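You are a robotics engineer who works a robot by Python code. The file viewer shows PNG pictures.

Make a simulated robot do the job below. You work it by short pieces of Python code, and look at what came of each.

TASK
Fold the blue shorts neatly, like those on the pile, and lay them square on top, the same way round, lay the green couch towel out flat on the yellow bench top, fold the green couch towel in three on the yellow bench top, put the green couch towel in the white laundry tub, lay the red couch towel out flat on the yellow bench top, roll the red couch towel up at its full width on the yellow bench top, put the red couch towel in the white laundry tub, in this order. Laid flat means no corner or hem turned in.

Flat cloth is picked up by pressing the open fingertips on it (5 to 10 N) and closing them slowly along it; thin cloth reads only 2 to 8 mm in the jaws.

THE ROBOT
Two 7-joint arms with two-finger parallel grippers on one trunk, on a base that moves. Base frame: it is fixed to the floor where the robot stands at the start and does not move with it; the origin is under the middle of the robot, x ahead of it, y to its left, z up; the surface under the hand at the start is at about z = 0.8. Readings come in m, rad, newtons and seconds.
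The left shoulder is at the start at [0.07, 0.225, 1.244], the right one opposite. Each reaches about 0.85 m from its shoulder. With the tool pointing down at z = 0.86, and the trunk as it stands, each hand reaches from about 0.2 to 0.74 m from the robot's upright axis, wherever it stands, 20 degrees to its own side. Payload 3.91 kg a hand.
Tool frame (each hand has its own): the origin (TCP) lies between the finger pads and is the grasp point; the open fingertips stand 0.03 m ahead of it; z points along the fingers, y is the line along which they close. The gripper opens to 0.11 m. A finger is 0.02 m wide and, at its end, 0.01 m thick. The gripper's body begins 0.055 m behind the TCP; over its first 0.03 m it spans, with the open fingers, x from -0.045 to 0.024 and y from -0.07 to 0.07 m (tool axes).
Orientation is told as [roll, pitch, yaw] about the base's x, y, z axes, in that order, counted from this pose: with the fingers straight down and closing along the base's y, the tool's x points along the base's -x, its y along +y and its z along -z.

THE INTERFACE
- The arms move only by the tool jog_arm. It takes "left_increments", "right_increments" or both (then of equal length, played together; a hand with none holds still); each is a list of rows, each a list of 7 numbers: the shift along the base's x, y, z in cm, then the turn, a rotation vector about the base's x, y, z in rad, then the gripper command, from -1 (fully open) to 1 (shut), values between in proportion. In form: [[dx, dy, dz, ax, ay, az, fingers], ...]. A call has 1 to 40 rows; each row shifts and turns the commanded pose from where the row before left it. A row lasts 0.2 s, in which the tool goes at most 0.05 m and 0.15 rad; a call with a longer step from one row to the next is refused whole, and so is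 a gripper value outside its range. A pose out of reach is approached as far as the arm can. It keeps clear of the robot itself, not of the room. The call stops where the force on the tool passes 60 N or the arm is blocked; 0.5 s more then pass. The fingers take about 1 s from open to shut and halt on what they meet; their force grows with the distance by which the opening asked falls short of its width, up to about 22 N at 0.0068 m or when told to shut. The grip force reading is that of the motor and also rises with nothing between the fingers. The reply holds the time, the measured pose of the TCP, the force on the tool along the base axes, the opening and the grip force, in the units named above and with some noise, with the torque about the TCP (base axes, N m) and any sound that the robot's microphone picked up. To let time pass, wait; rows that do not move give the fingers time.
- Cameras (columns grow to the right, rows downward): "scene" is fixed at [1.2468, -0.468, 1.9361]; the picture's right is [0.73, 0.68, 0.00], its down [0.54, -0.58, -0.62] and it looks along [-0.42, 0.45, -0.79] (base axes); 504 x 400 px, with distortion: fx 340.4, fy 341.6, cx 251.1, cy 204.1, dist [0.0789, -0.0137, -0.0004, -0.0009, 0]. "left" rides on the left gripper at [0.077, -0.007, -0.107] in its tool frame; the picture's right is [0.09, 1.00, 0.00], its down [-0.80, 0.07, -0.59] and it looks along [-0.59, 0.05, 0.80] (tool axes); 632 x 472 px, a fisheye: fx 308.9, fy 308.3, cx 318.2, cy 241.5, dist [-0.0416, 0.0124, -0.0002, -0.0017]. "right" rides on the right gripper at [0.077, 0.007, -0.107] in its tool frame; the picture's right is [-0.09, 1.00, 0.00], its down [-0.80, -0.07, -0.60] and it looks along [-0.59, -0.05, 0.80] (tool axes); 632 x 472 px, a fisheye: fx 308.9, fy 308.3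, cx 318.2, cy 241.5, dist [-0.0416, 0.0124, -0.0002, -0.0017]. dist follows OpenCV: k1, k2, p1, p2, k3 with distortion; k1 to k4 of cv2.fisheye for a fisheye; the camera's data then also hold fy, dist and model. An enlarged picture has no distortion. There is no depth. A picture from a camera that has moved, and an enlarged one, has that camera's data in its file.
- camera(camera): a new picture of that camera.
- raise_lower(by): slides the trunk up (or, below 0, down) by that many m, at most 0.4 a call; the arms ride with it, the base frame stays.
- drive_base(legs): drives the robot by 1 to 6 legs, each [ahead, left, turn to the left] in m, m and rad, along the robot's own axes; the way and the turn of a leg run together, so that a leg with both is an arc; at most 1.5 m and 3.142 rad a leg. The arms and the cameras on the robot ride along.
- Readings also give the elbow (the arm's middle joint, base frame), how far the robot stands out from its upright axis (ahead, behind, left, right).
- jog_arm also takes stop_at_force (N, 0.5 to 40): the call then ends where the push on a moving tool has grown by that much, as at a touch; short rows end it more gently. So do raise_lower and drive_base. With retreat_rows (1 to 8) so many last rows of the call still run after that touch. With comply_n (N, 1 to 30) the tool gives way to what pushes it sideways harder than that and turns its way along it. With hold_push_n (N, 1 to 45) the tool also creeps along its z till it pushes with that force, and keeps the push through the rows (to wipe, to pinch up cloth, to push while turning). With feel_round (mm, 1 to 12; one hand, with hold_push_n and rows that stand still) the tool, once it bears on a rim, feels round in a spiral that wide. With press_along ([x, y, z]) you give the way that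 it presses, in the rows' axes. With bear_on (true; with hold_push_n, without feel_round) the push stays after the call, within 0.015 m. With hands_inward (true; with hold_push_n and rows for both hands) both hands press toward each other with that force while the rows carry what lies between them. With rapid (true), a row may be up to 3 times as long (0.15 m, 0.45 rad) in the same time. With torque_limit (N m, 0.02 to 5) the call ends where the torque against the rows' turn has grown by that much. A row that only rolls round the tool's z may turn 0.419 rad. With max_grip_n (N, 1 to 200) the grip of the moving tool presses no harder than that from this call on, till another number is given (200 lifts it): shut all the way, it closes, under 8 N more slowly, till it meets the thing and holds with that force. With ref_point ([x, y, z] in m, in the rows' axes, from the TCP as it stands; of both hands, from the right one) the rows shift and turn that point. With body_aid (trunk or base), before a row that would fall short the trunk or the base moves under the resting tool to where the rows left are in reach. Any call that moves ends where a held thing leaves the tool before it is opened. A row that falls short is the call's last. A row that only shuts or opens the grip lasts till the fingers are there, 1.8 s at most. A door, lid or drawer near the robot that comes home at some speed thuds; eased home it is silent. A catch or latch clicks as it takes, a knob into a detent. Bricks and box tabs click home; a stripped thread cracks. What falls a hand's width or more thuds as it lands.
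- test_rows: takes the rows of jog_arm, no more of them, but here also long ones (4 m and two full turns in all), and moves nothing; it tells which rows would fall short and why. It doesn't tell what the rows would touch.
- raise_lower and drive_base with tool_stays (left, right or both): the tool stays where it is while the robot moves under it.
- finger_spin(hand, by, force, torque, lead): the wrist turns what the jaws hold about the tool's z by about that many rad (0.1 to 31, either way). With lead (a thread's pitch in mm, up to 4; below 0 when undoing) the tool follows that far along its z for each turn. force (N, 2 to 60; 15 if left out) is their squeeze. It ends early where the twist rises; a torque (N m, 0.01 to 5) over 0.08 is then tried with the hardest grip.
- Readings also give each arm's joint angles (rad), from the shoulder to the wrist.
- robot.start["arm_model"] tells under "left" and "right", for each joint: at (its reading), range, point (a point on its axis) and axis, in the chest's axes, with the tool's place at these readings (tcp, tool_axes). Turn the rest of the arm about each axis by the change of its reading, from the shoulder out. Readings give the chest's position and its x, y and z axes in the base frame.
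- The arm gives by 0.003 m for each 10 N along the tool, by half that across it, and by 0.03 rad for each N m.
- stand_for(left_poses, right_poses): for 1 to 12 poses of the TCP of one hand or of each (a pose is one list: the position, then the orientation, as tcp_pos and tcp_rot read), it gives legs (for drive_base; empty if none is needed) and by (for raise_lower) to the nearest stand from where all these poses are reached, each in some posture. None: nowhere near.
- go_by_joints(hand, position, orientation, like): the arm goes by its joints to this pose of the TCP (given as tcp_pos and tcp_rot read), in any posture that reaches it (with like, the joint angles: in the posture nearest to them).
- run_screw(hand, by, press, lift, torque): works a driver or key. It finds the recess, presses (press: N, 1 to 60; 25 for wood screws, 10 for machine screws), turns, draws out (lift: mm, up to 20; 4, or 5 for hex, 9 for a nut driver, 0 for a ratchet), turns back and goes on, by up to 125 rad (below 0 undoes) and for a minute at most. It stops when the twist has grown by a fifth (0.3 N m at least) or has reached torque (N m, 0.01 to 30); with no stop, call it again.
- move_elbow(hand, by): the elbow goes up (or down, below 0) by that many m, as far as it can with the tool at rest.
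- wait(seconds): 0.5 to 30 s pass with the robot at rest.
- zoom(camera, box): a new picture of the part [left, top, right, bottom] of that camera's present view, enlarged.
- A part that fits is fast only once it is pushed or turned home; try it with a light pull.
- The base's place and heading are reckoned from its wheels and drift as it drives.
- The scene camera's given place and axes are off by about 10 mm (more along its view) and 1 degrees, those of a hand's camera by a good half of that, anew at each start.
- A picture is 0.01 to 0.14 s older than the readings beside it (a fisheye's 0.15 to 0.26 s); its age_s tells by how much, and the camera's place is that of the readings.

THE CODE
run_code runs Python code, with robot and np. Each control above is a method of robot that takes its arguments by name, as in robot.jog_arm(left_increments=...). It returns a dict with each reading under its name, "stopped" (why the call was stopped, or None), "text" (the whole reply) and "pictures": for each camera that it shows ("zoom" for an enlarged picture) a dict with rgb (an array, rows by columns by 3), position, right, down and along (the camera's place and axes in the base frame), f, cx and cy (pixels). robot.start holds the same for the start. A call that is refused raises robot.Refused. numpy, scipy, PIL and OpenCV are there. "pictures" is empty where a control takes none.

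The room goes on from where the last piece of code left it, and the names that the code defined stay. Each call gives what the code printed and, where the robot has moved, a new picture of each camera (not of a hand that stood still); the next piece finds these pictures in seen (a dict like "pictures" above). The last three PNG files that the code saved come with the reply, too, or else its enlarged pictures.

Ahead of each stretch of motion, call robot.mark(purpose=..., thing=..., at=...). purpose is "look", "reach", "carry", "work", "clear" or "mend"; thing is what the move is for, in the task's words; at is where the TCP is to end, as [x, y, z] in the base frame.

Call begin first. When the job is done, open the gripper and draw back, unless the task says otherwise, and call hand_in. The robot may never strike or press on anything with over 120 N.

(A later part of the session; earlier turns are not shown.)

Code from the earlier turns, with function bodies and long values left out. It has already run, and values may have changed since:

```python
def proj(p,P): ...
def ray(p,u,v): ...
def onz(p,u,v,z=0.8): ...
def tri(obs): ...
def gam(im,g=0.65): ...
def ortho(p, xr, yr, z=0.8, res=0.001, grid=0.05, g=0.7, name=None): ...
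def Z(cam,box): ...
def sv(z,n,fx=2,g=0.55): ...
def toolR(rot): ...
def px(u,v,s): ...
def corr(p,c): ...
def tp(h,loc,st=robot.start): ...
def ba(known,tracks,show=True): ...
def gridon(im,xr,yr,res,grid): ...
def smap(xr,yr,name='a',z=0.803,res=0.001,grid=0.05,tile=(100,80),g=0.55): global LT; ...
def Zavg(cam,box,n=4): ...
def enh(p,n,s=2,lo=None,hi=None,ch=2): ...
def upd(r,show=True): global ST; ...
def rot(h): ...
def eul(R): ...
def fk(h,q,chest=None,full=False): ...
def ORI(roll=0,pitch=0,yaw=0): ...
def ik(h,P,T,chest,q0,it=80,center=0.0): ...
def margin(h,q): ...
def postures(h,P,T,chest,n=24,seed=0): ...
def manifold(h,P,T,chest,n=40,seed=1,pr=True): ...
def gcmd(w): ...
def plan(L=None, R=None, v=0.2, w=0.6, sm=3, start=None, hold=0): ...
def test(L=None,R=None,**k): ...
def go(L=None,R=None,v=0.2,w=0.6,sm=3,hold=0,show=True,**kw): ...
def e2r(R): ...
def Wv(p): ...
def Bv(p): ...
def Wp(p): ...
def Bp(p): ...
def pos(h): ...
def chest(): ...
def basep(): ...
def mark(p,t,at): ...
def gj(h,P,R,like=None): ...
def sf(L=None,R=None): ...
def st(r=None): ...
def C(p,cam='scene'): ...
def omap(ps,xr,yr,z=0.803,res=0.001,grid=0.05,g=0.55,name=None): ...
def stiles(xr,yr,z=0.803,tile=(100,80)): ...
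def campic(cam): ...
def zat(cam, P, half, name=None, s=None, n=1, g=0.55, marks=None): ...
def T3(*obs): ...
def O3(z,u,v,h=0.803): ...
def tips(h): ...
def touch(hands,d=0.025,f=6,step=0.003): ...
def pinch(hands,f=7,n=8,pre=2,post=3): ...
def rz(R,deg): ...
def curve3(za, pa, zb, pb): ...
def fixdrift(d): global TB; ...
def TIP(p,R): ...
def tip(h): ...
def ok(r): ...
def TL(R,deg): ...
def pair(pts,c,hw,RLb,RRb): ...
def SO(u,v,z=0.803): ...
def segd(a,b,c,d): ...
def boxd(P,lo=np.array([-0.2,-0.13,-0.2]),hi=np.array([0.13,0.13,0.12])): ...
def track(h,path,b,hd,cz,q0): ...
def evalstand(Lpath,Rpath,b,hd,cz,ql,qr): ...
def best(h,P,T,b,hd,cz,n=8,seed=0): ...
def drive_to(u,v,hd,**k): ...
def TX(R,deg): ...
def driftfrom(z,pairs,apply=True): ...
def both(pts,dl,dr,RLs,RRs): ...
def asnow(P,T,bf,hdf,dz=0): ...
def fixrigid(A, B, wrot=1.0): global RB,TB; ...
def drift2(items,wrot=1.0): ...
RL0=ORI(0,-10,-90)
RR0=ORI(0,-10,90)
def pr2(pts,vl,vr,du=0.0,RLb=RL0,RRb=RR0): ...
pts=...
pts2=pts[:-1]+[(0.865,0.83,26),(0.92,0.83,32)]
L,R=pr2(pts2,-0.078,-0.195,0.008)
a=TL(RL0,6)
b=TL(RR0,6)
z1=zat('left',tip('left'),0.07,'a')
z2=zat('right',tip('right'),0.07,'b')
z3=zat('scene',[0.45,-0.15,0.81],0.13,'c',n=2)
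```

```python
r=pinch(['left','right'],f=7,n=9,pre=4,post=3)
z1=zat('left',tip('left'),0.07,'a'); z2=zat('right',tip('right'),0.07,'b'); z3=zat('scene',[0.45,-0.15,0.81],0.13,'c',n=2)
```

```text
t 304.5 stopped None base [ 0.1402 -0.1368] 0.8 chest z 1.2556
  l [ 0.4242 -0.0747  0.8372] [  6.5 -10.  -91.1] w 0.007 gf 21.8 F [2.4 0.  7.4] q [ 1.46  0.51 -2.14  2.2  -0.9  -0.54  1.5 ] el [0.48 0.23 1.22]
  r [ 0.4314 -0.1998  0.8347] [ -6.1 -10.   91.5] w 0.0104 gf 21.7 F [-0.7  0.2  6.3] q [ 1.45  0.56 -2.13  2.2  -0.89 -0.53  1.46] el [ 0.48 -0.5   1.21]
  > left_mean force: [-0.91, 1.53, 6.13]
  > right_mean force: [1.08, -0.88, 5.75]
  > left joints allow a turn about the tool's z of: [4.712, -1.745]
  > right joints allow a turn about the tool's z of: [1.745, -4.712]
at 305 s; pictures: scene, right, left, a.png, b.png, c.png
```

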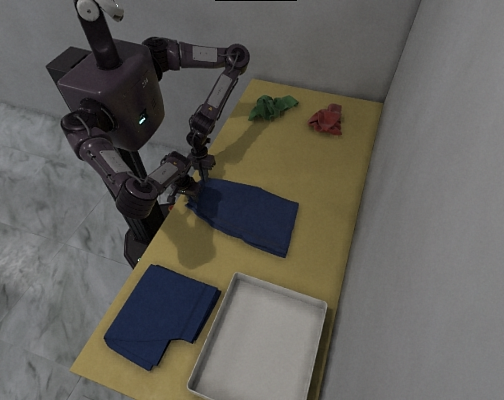

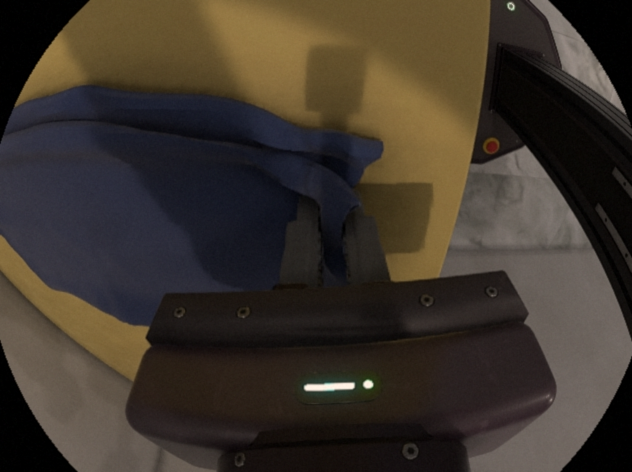

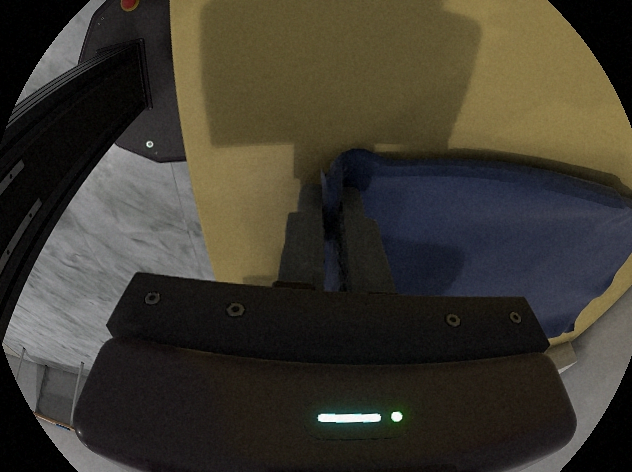

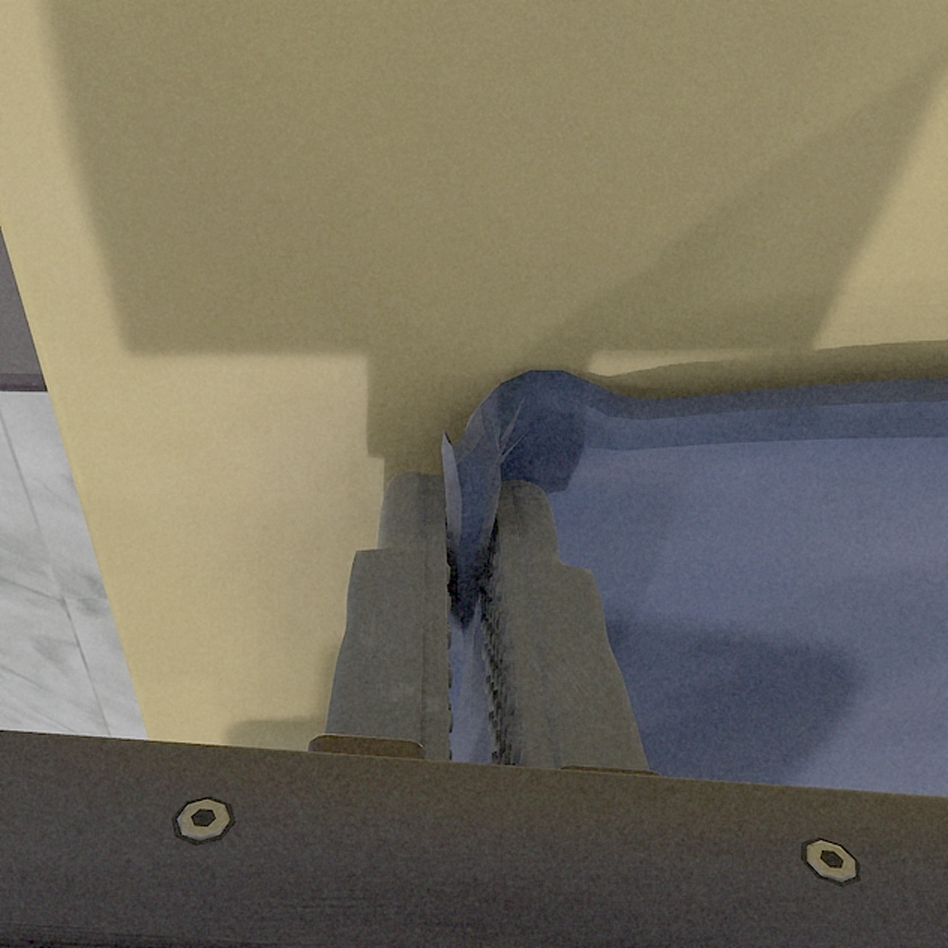

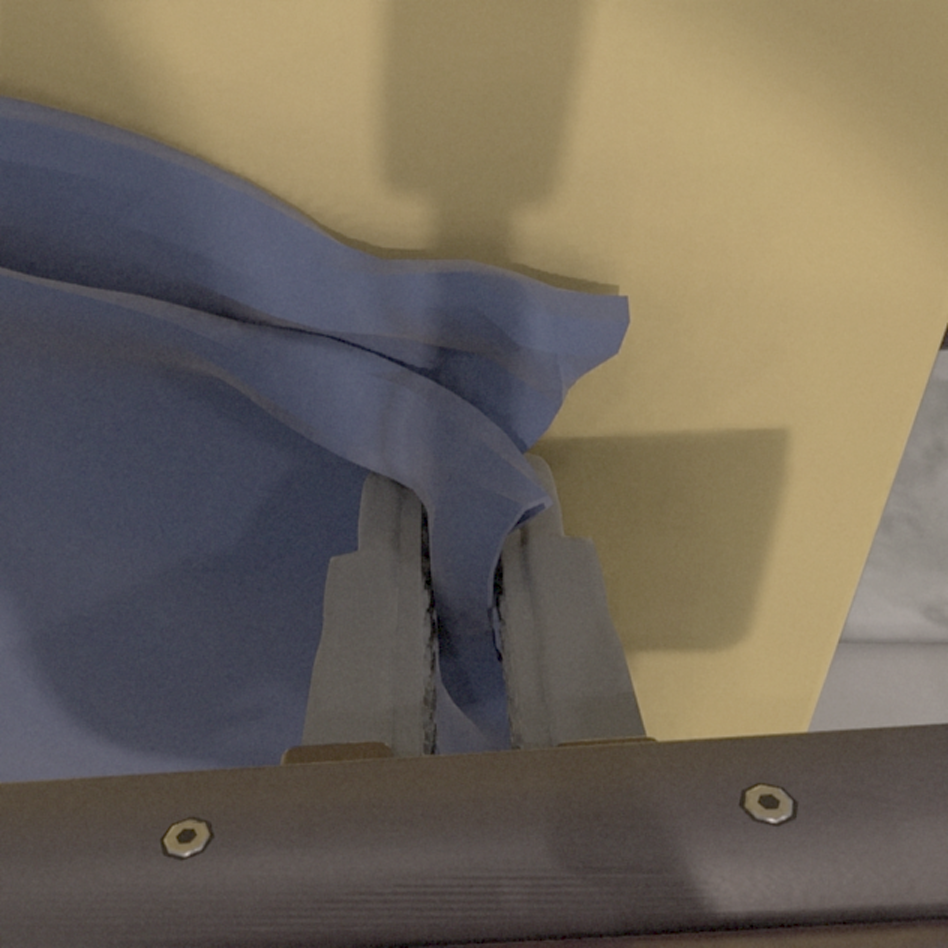

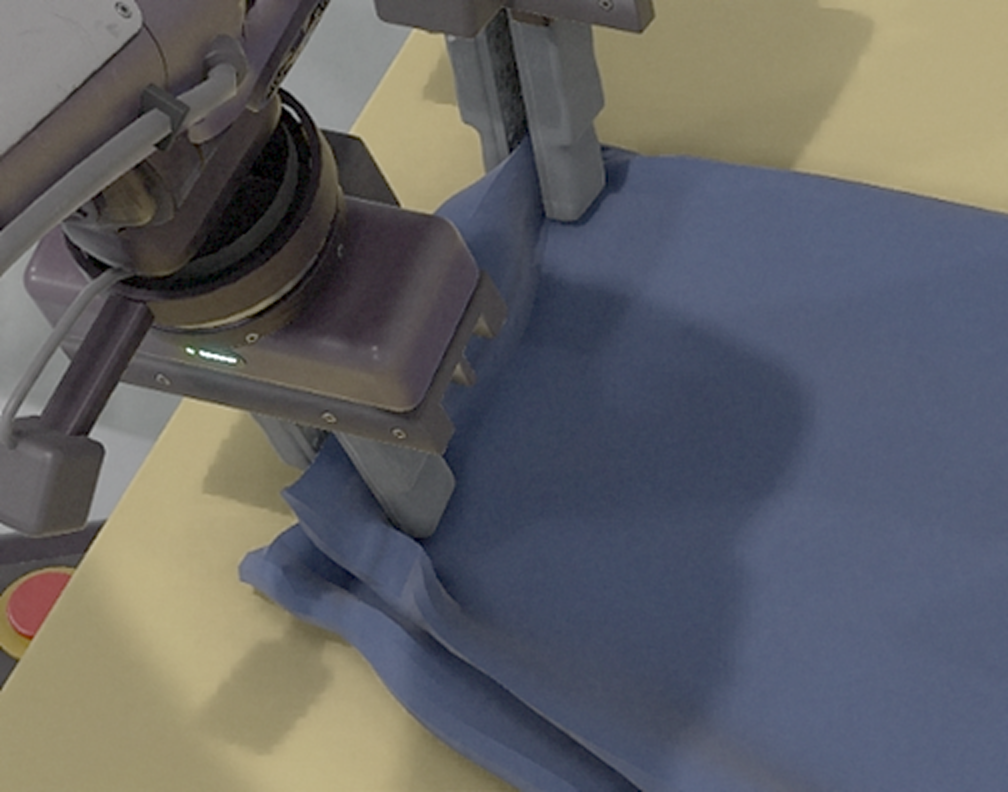

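```python
mark('work','blue shorts',[0.47,-0.078,0.93])
L,R=pr2([(0.435,0.85,6),(0.47,0.90,7)],-0.079,-0.196,0.007)
go(L,R,v=0.12)
z1=zat('left',tip('left')-[0,0,0.03],0.1,'a'); z2=zat('right',tip('right')-[0,0,0.03],0.1,'b'); z3=zat('scene',[0.55,-0.15,0.85],0.25,'c',n=2)
```

```text
t 306.4 stopped None base [ 0.1401 -0.1368] 0.8 chest z 1.2559
  l [ 0.4648 -0.0723  0.9254] [  6.4  -9.7 -91.1] w 0.0065 gf 22.1 F [-0.8 -1.  -2.8] q [ 1.68  0.58 -1.97  2.29 -1.09 -0.27  1.61] el [0.47 0.24 1.28]
  r [ 0.4739 -0.2014  0.9261] [-7.1 -9.7 91.3] w 0.0096 gf 20.7 F [0.4 1.2 0.6] q [ 1.67  0.63 -1.96  2.29 -1.09 -0.29  1.59] el [ 0.47 -0.52  1.27]
  > left joints allow a turn about the tool's z of: [4.887, -1.396]
  > right joints allow a turn about the tool's z of: [1.396, -4.712]
  miss {'left': [-1.6, 1.5, -3.9], 'right': [0.5, -0.2, -3.2]}
at 306 s; pictures: scene, right, left, a.png, b.png, c.png
```

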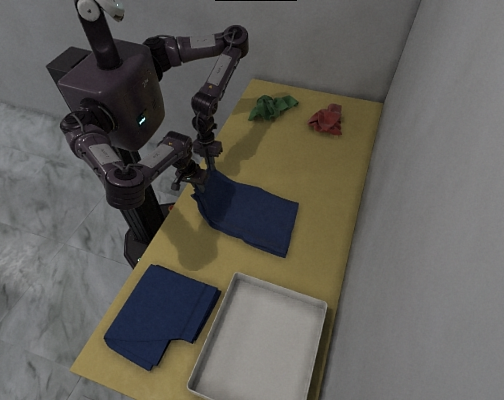

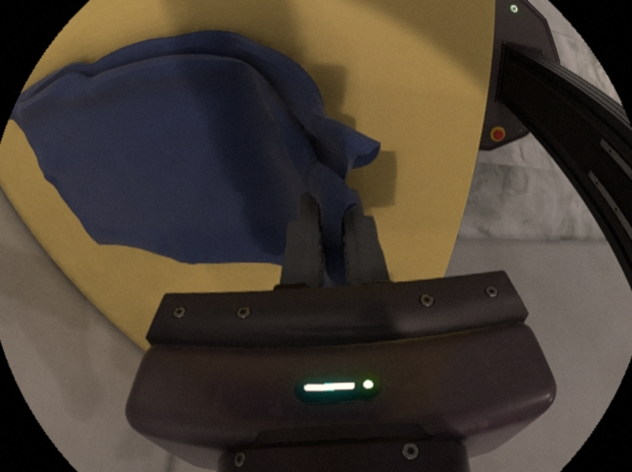

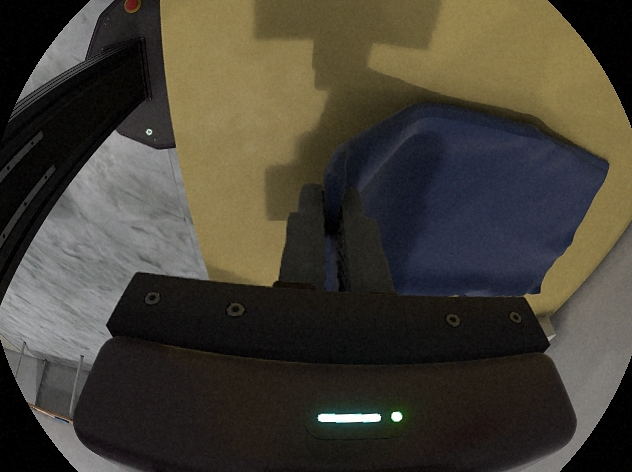

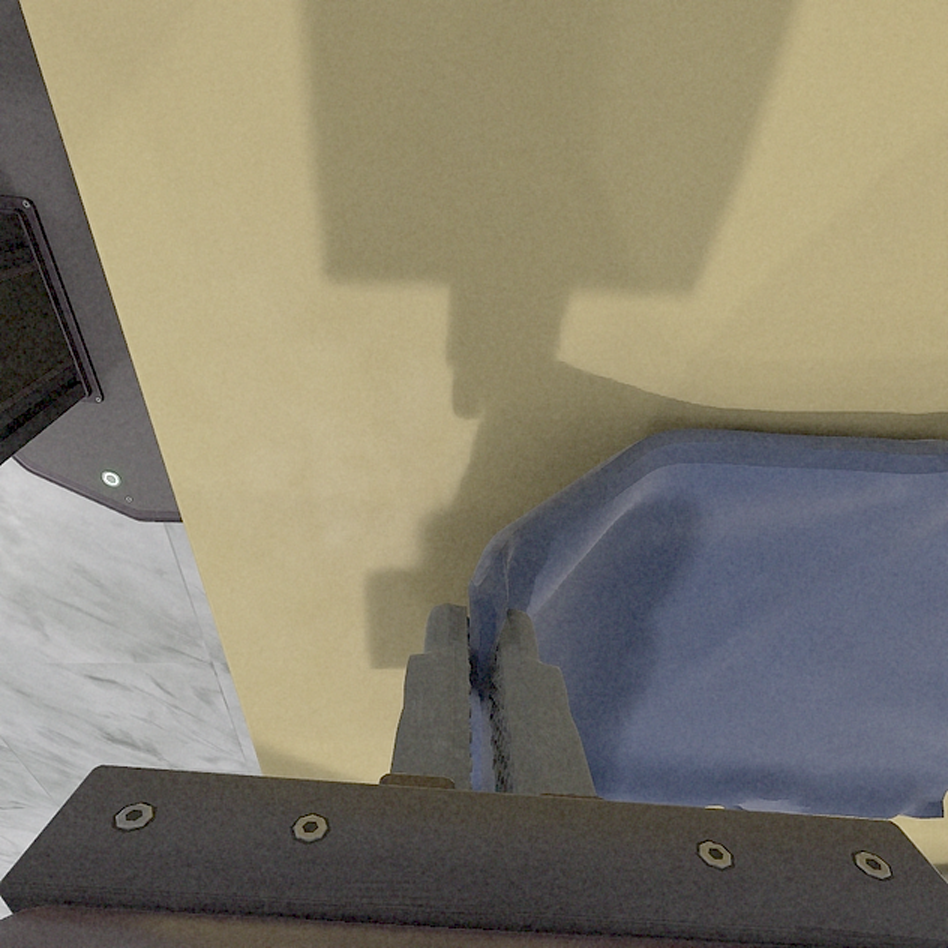

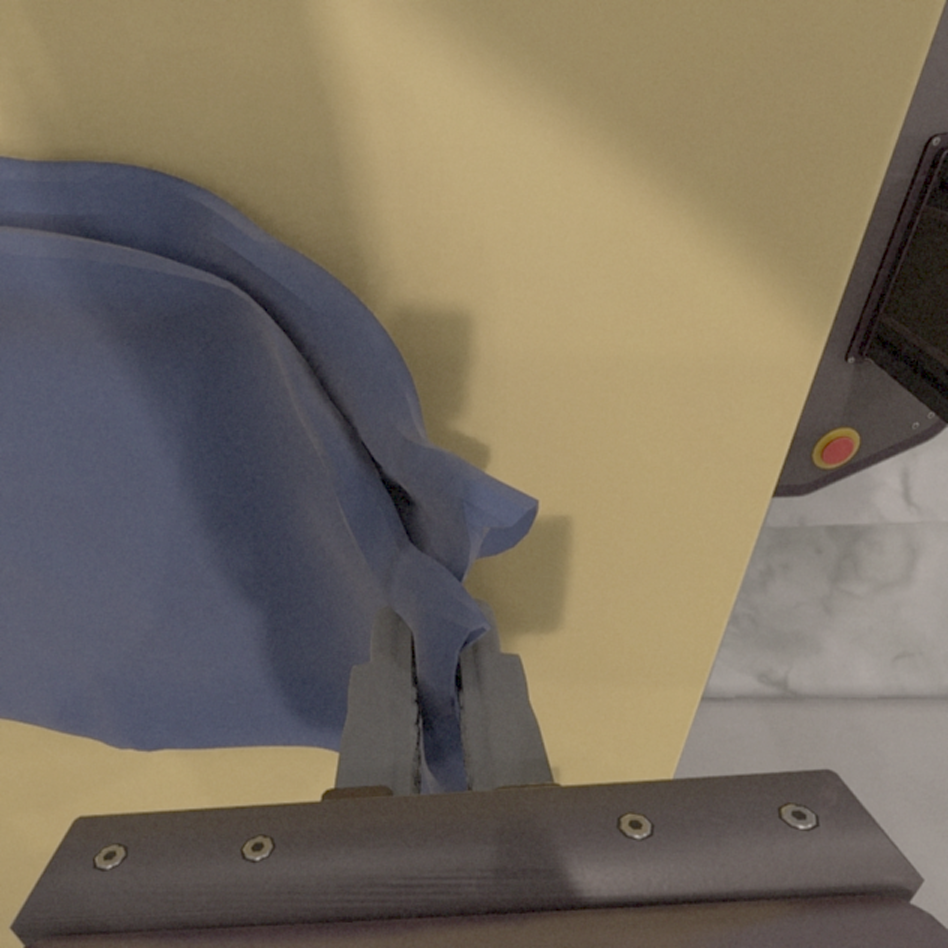

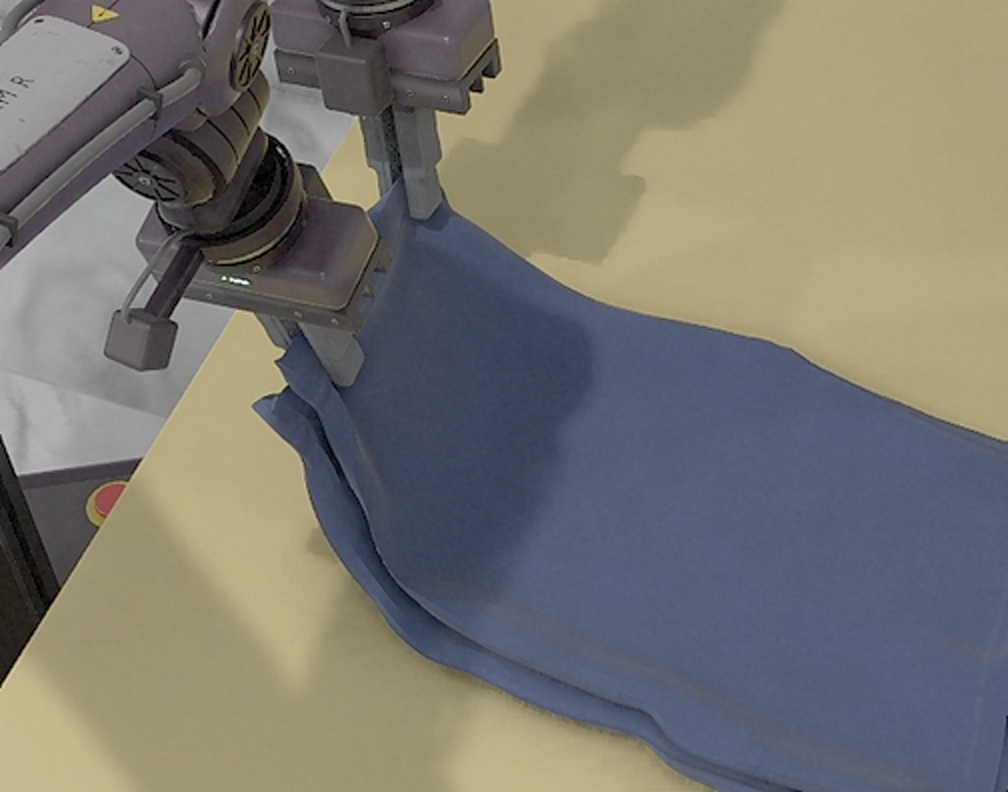

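```python
smap((0.4,1.1),(-0.45,0.1),'a')
mark('work','blue shorts',[0.82,-0.078,0.92])
L,R=pr2([(0.52,0.955,9),(0.59,0.99,12),(0.67,0.995,16),(0.75,0.965,20),(0.82,0.90,23)],-0.077,-0.194,0.007)
go(L,R,v=0.15)
smap((0.4,1.1),(-0.45,0.1),'b'); z3=zat('scene',[0.77,-0.15,0.85],0.25,'c',n=2)
```

```text
t 310.1 stopped None base [ 0.1401 -0.1368] 0.8 chest z 1.2561
  l [ 0.8087 -0.0717  0.9261] [ 23.8  -9.1 -94.4] w 0.0065 gf 21.8 F [-1.1 -1.   0. ] q [ 1.63  0.28 -2.    1.17 -0.81 -0.01  0.9 ] el [0.5  0.16 1.26]
  r [ 0.8158 -0.1985  0.9266] [-23.2  -9.   93.9] w 0.0096 gf 20.1 F [-1.  -0.   0.2] q [ 1.62  0.3  -2.    1.15 -0.83 -0.    0.9 ] el [ 0.51 -0.43  1.26]
  > left joints allow a turn about the tool's z of: [4.189, -4.363]
  > right joints allow a turn about the tool's z of: [4.538, -4.189]
  miss {'left': [0.2, 0.1, -1.1], 'right': [0.4, 0.7, -0.6]}
at 310 s; pictures: scene, right, left, a.png, b.png, c.png
```

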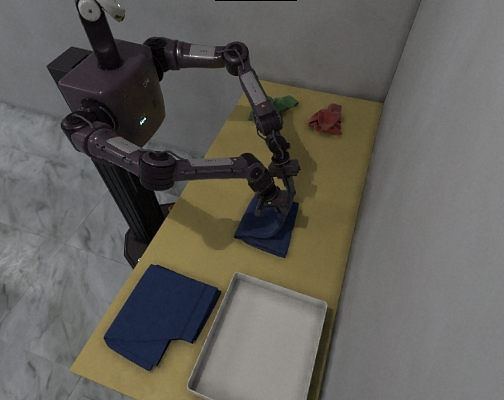

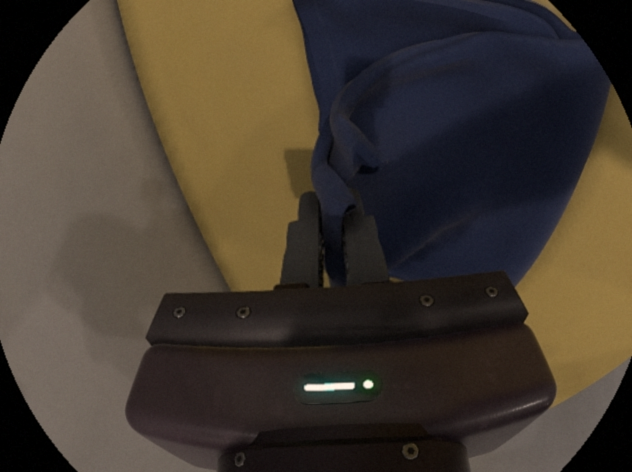

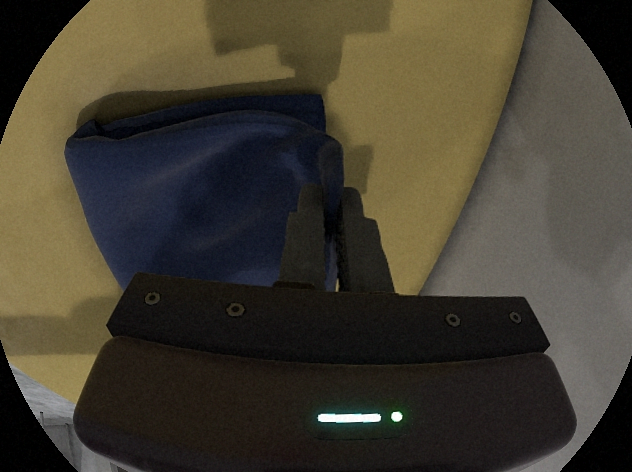

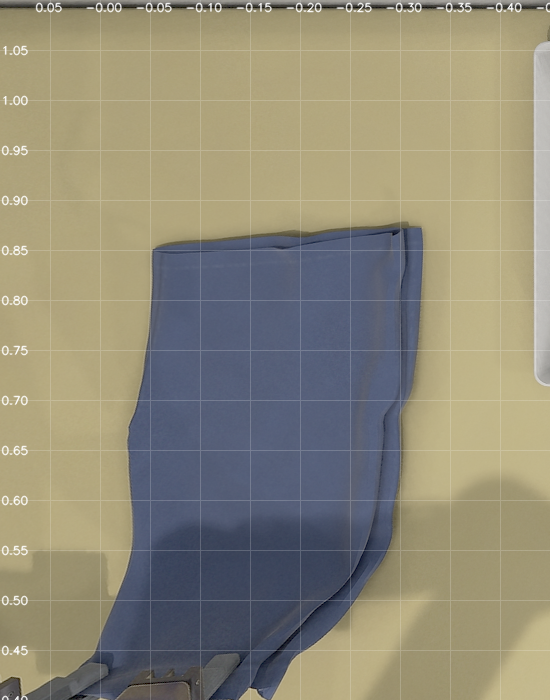

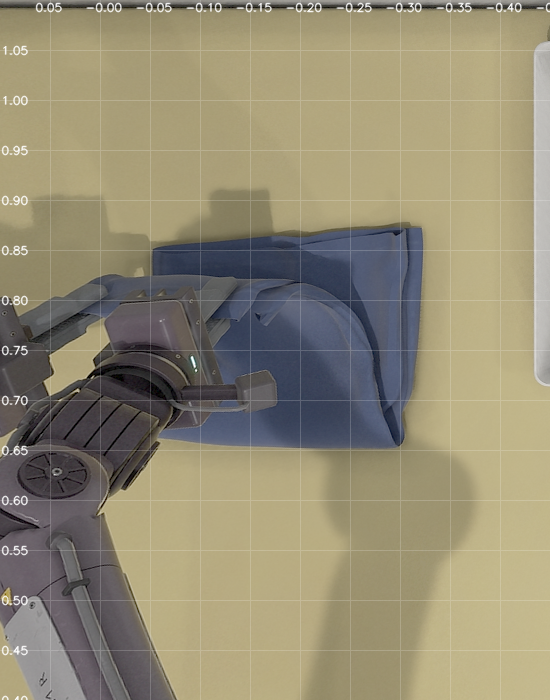

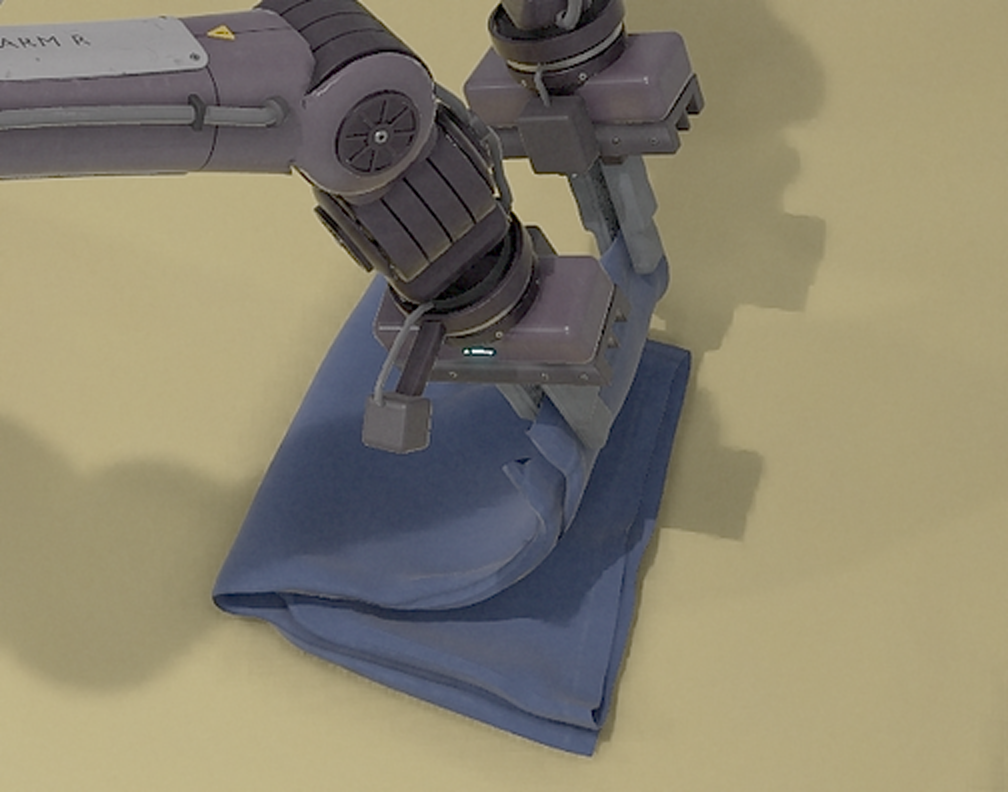

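```python
for t1,t2 in [(22,30),(25,33),(28,36)]:
    L,R=pr2([(0.862,0.86,t1-1),(0.888,0.822,t1),(0.94,0.82,t2),(0.95,0.88,t2)],-0.075,-0.192,0.005)
    test(L,R)
```

```text
8 rows: left hand would fall short: row 5, 6 (row 5: joint 3 at its end (1 is at the shoulder); short by 0.019 m and 0.035 rad; the last pose is in reach with the trunk moved by -0.05 m; with body_aid the robot looks for a place from which the rows are in reach)
right hand would fall short: row 5, 6 (row 5: joint 3 at its end (1 is at the shoulder); short by 0.017 m and 0.035 rad; the last pose is in reach with the trunk moved by -0.05 m; with body_aid the robot looks for a place from which the rows are in reach)
8 rows: left hand would fall short: row 6 (row 6: the arm is stretched; short by 0.016 m and 0.017 rad; the last pose is in reach with the trunk moved by -0.05 m; with body_aid the robot looks for a place from which the rows are in reach)
right hand would fall short: row 6 (row 6: the arm is stretched; short by 0.01 m and 0.017 rad; another posture of the arm reaches the last pose; with body_aid the robot looks for a place from which the rows are in reach)
8 rows: every row is in reach
at 310 s; pictures: scene
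```

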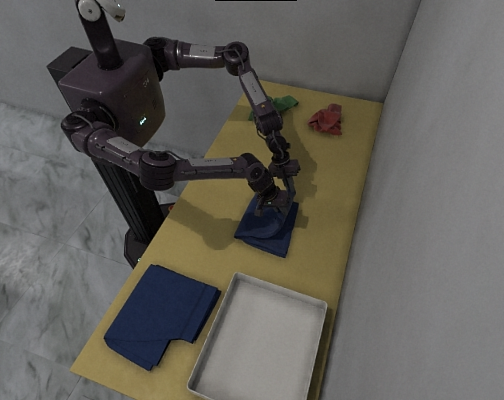

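```python
def tfut(L,R,bf,hdf,dz=0,**k):
    f=lambda X:[(*asnow(x[0],x[1],bf,hdf,dz),)+tuple(x[2:]) for x in X] if X else None
    return test(f(L),f(R),**k)
for t1,t2 in [(-10,0),(-5,5),(0,10)]:
    L,R=pr2([(0.82,0.90,23),(0.862,0.86,8),(0.888,0.822,t1),(0.935,0.825,t2),(0.94,0.87,t2+5)],-0.075,-0.192,0.005)
    tfut(L,R,(0.27,-0.137),0.8)
```

```text
13 rows: every row is in reach
12 rows: every row is in reach
12 rows: every row is in reach
at 310 s; pictures: scene
```

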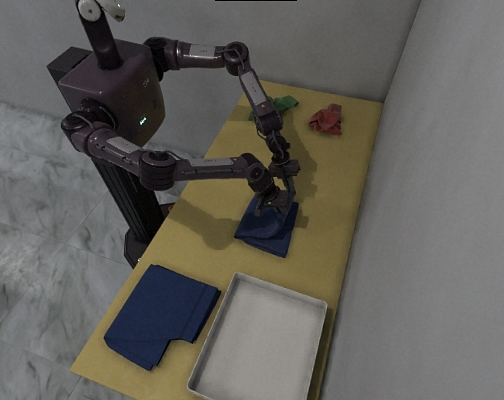

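```python
mark('work','blue shorts',[0.893,-0.075,0.853])
drive_to(0.27,-0.137,0.8,tool_stays='both')
L,R=pr2([(0.862,0.862,6),(0.888,0.824,-10)],-0.075,-0.192,0.005)
go(L,R,v=0.1)
smap((0.6,1.05),(-0.40,0.05),'b',res=0.0006); z3=zat('scene',[0.8,-0.15,0.83],0.2,'c',n=2,marks=tips('left')+tips('right'))
z1=zat('left',tip('left'),0.1,'a')
```

```text
t 313.2 stopped None base [ 0.2735 -0.1361] 0.7 chest z 1.256
  l [ 0.8117 -0.0717  0.9267] [ 23.7  -9.2 -94.1] w 0.0065 gf 22.3 F [ 1.4  0.5 -1.3] q [ 1.69  0.5  -2.    1.76 -0.87 -0.29  1.14] el [0.61 0.22 1.28]
  r [ 0.8187 -0.1994  0.9271] [-23.2  -9.1  93.9] w 0.0096 gf 21.2 F [-0.6  0.8 -0.5] q [ 1.68  0.54 -1.98  1.76 -0.89 -0.29  1.14] el [ 0.62 -0.49  1.28]
t 316.0 stopped None base [ 0.2733 -0.1361] 0.7 chest z 1.2561
  l [ 0.8935 -0.0687  0.8528] [-10.1  -9.9 -88.1] w 0.0065 gf 22.2 F [-0.8  0.2 -0.1] q [ 1.43 -0.18 -2.51  0.37 -0.93  0.99  0.9 ] el [0.63 0.03 1.2 ]
  r [ 0.8985 -0.1974  0.8537] [ 9.9 -9.7 88.1] w 0.0099 gf 20.4 F [-0.1  0.3 -1.1] q [ 1.44 -0.16 -2.49  0.38 -0.95  0.97  0.89] el [ 0.64 -0.3   1.2 ]
  > left joints allow a turn about the tool's z of: [3.84, -2.094]
  > right joints allow a turn about the tool's z of: [2.094, -4.014]
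  miss {'left': [0.4, 1.1, -0.3], 'right': [0.4, -0.2, 0.6]}
at 316 s; pictures: scene, right, left, b.png, c.png, a.png
```

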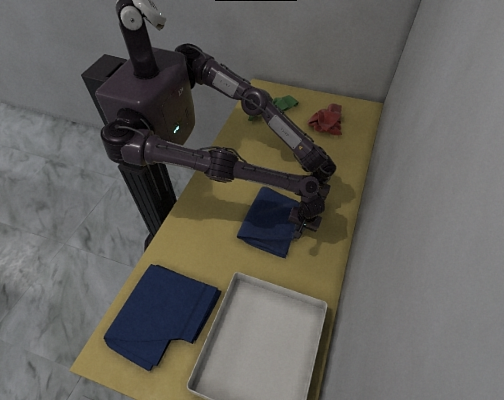

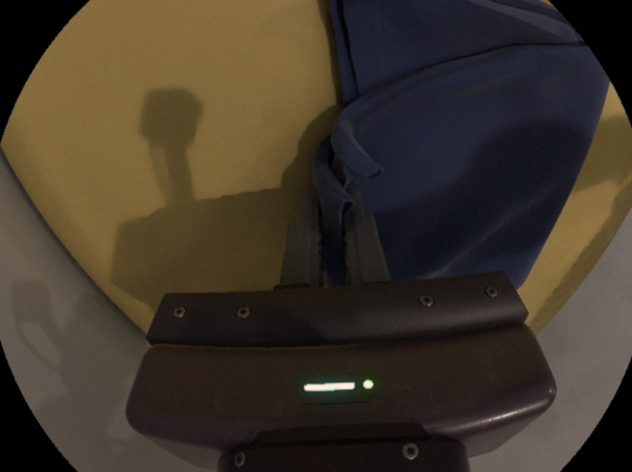

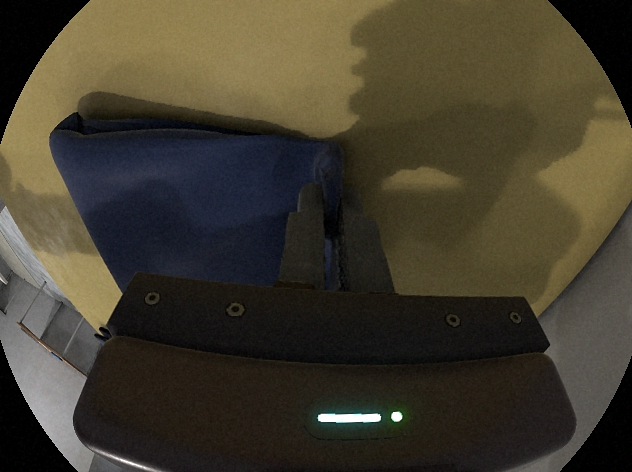

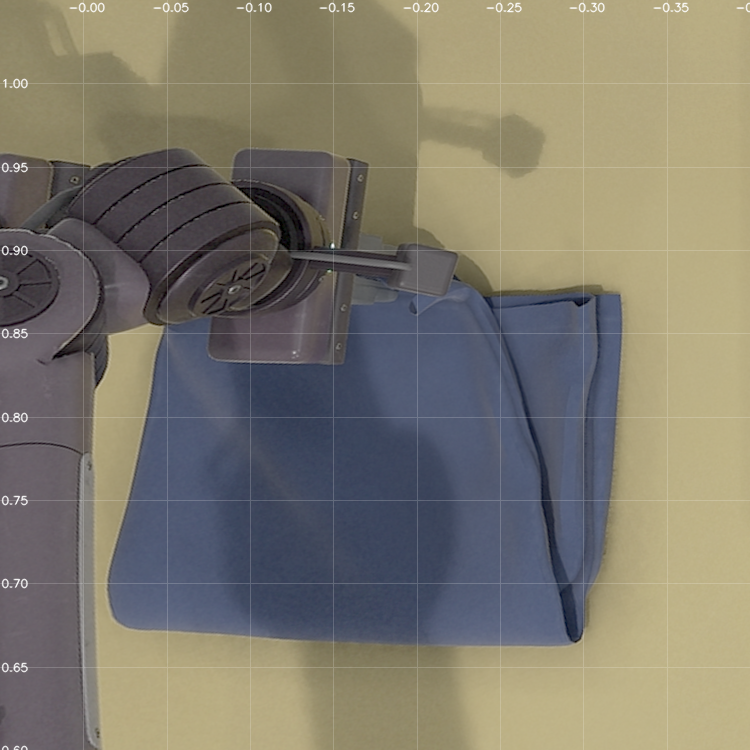

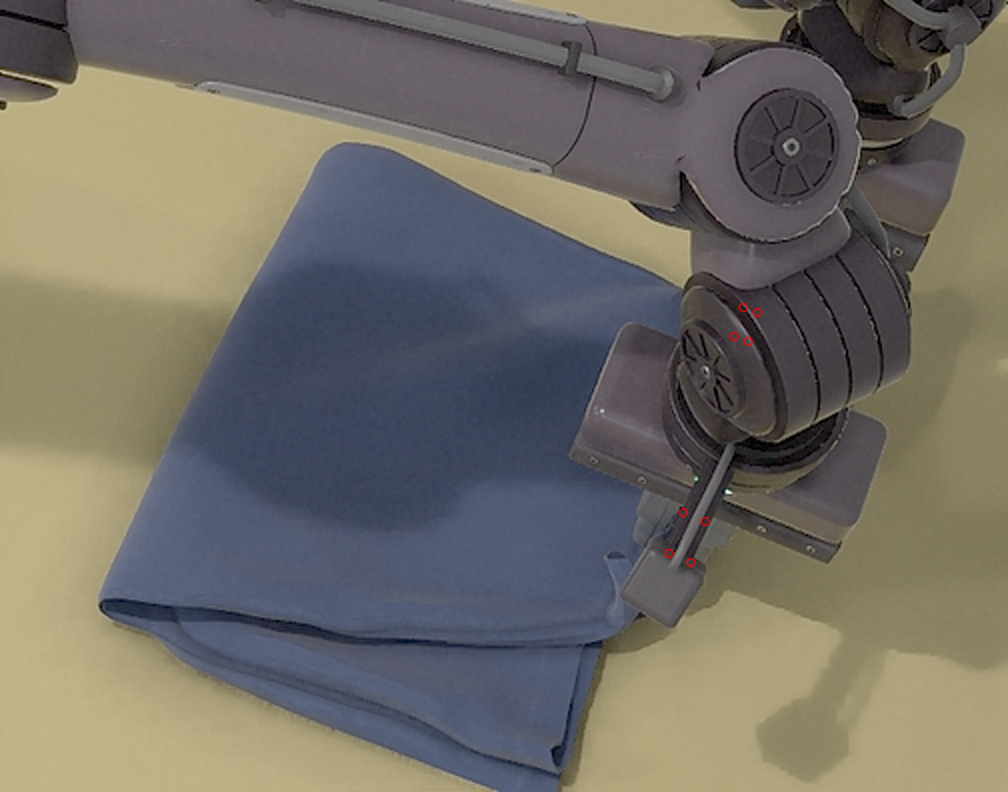

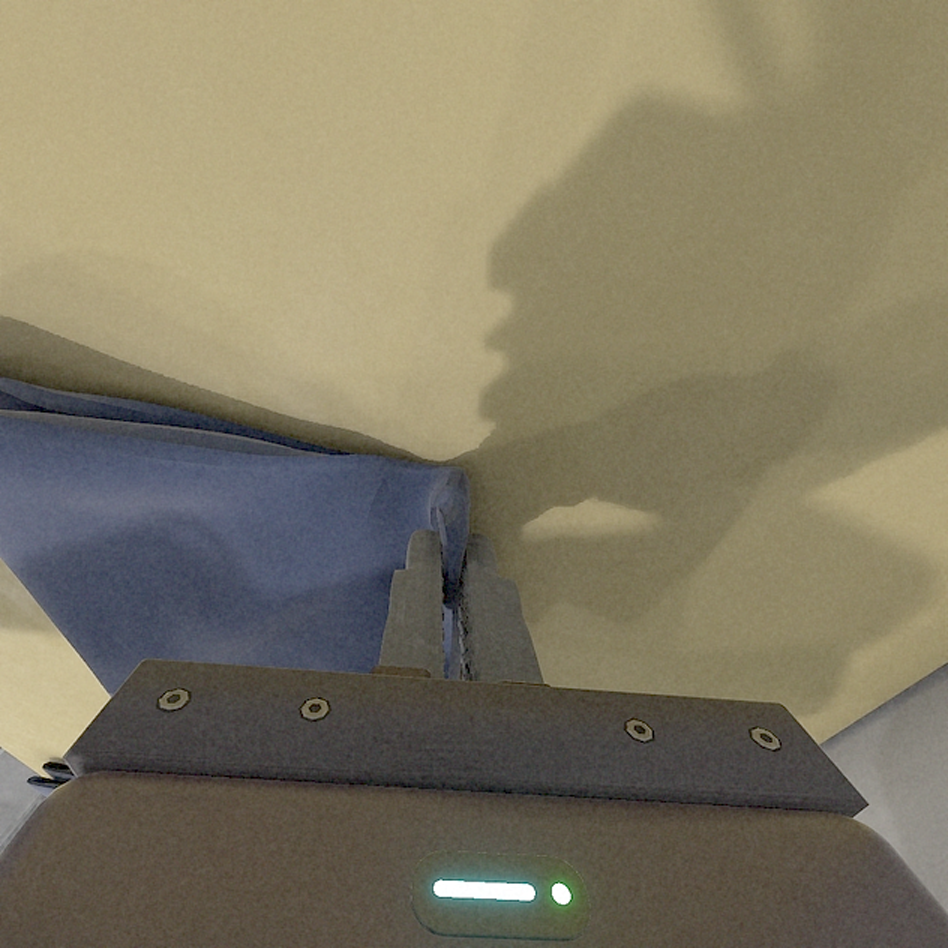

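```python
mark('clear','blue shorts',[0.92,-0.075,0.90])
def P_(u,v,z,R0,t,w=None):
    a=TL(R0,t); return (TIP([u,v,z],a),a,w)
L=[P_(0.892,-0.075,0.821,RL0,-9,0.03),P_(0.905,-0.075,0.818,RL0,-6,0.035),P_(0.945,-0.073,0.817,RL0,4,0.035),P_(0.945,-0.073,0.87,RL0,10,0.035)]
R=[P_(0.893,-0.196,0.822,RR0,-9,0.05),P_(0.905,-0.208,0.820,RR0,-6,0.055),P_(0.956,-0.214,0.818,RR0,6,0.05),P_(0.95,-0.214,0.87,RR0,12,0.05)]
r=test(L,R,v=[0.05,0.05,0.06,0.12])
if ok(r):
    go(L,R,v=[0.03,0.04,0.06,0.12],sm=2)
    smap((0.6,1.05),(-0.40,0.05),'b',res=0.0006); z1=zat('left',[0.89,-0.08,0.81],0.1,'a'); z2=zat('right',[0.89,-0.2,0.81],0.1,'c')
```

```text
12 rows: every row is in reach
t 319.6 stopped None base [ 0.2733 -0.1361] 0.7 chest z 1.2552
  l [ 0.9391 -0.0682  0.9   ] [  9.9  -9.5 -91.7] w 0.0343 gf 0.2 F [ 0.5  1.  -1.4] q [ 1.58  0.09 -2.08  0.82 -0.93  0.34  0.84] el [0.64 0.1  1.25]
  r [ 0.9431 -0.2189  0.8993] [-12.  -10.   92.5] w 0.0497 gf 0.1 F [ 1.6 -0.8 -0.8] q [ 1.58  0.22 -2.05  0.93 -0.91  0.26  0.83] el [ 0.65 -0.4   1.25]
  > left joints allow a turn about the tool's z of: [4.189, -4.538]
  > right joints allow a turn about the tool's z of: [4.887, -4.189]
  miss {'left': [-0.8, -0.5, 0.9], 'right': [-0.7, 0.3, 0.4]}
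at 320 s; pictures: scene, right, left, b.png, a.png, c.png
```

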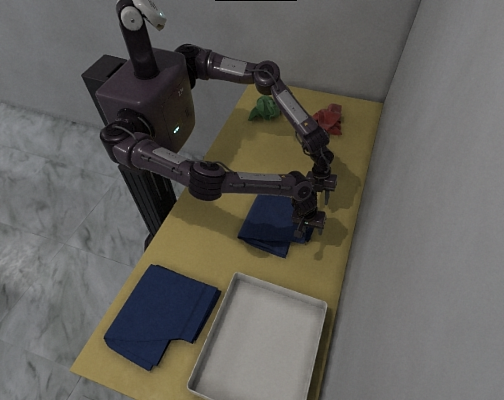

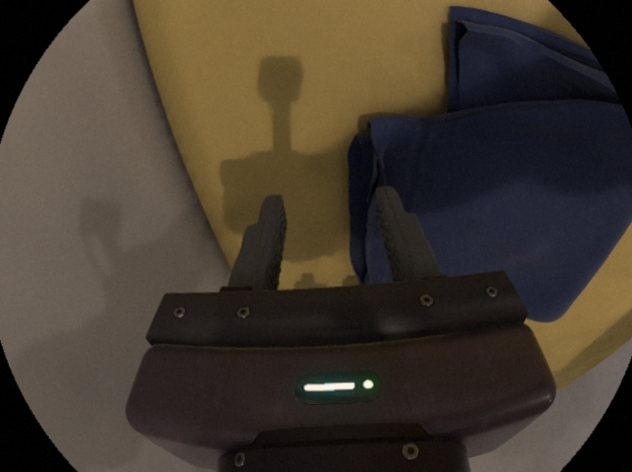

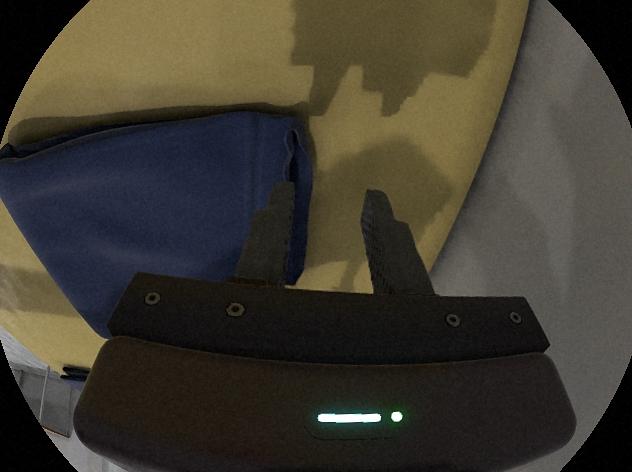

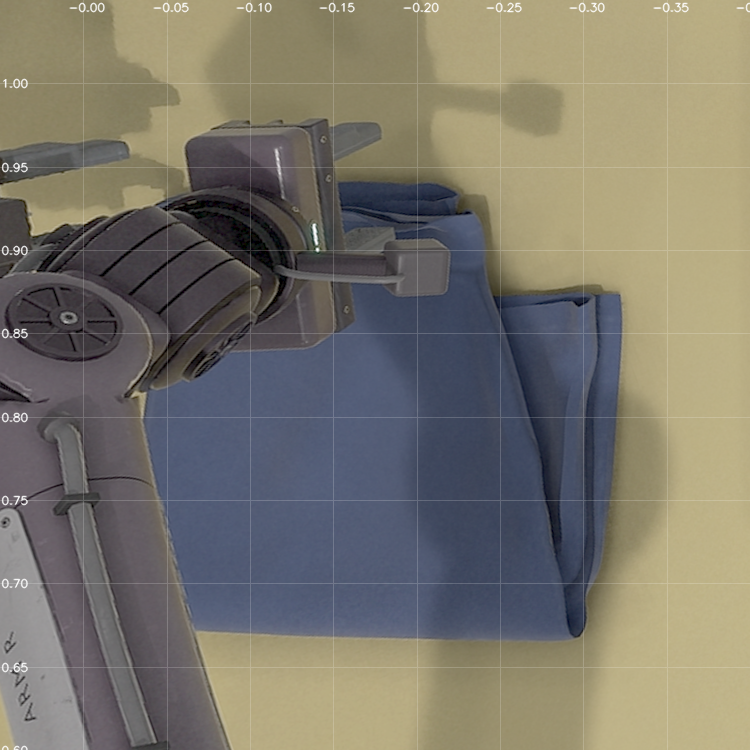

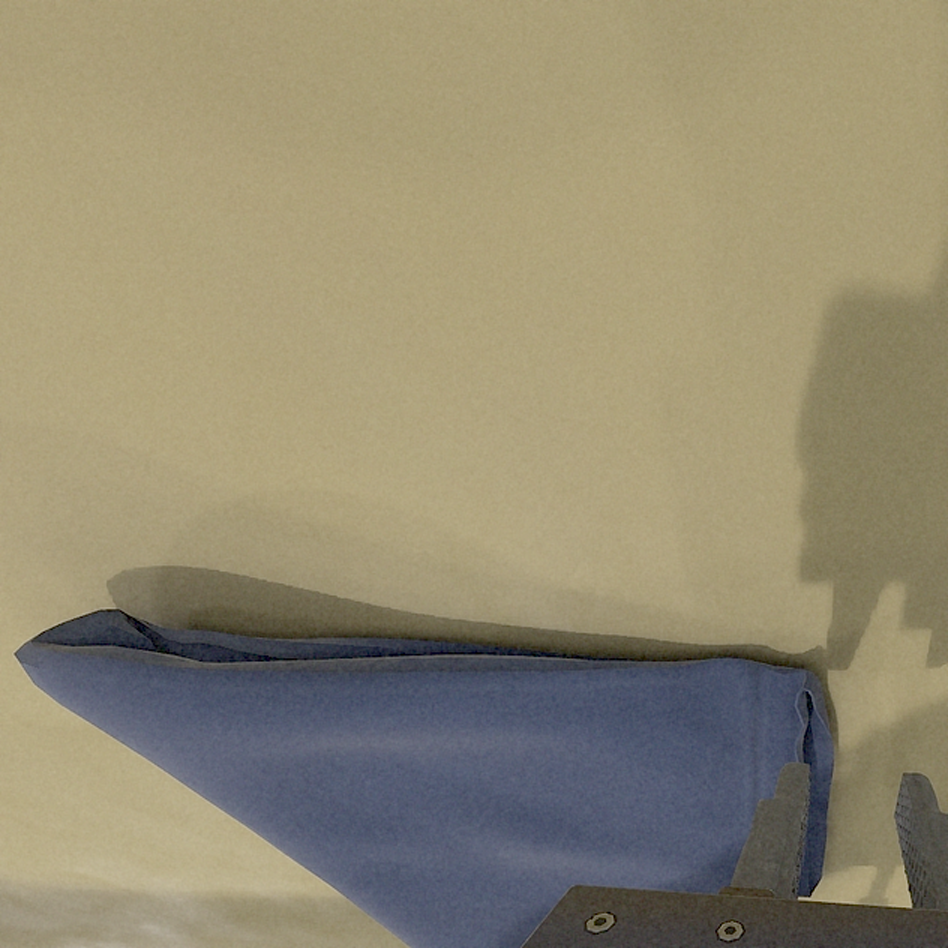

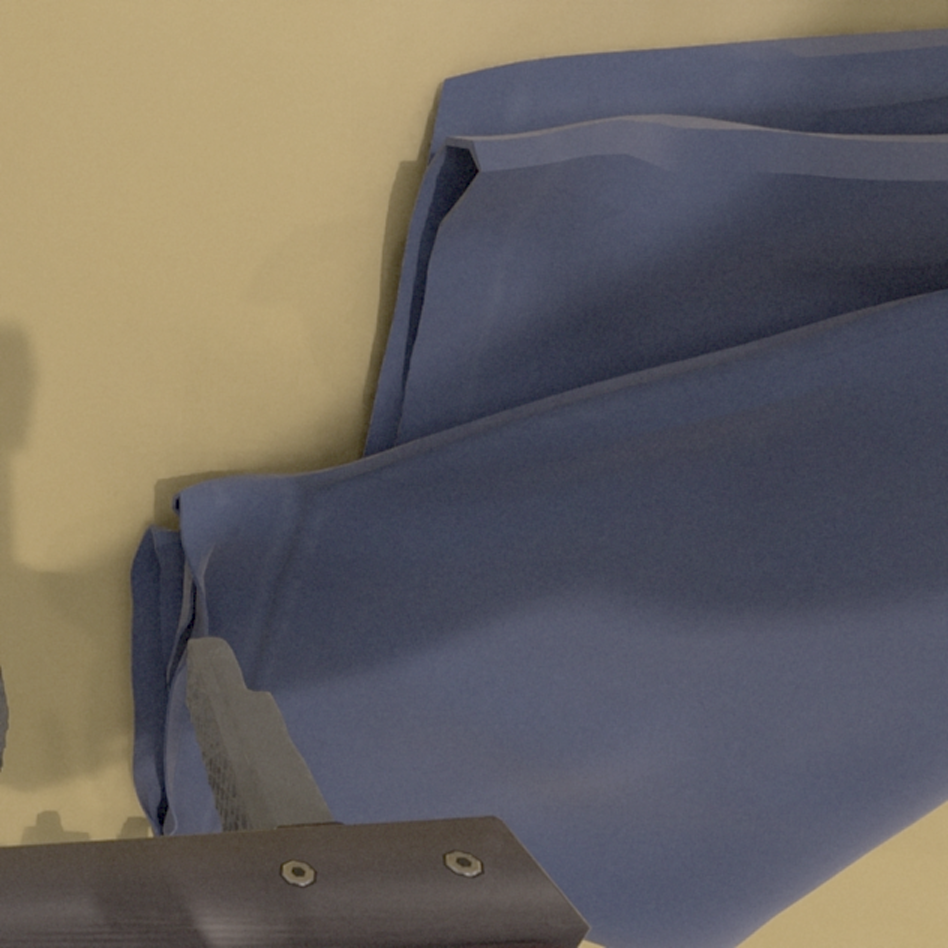

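```python
mark('reach','blue shorts',[0.69,-0.07,0.90])
L=[P_(0.86,-0.072,0.895,RL0,9,0.045),P_(0.688,-0.07,0.885,RL0,8,0.064)]
R=[P_(0.86,-0.225,0.895,RR0,9,0.055),P_(0.684,-0.247,0.885,RR0,8,0.064)]
go(L,R,v=0.2)
smap((0.35,1.0),(-0.88,0.05),'a',z=0.812)
z1=zat('left',[0.70,-0.07,0.81],0.09,'b'); z2=zat('right',[0.70,-0.25,0.81],0.09,'c')
```

```text
t 322.6 stopped None base [ 0.2733 -0.1361] 0.7 chest z 1.2563
  l [ 0.6844 -0.0649  0.9139] [  8.1 -10.  -91.6] w 0.064 gf 0.1 F [0.4 0.2 0.5] q [ 1.66  0.59 -1.97  2.03 -1.02 -0.19  1.35] el [0.6  0.25 1.27]
  r [ 0.6807 -0.2523  0.9137] [-8.3 -9.6 91.6] w 0.0637 gf 0.1 F [-0.3  0.5  0.6] q [ 1.69  0.79 -2.02  2.12 -1.01 -0.21  1.26] el [ 0.58 -0.56  1.27]
  > left joints allow a turn about the tool's z of: [4.538, -1.745]
  > right joints allow a turn about the tool's z of: [1.745, -4.363]
  miss {'left': [0.6, -0.1, -0.4], 'right': [0.8, -0.1, -0.6]}
at 323 s; pictures: scene, right, left, a.png, b.png, c.png
```

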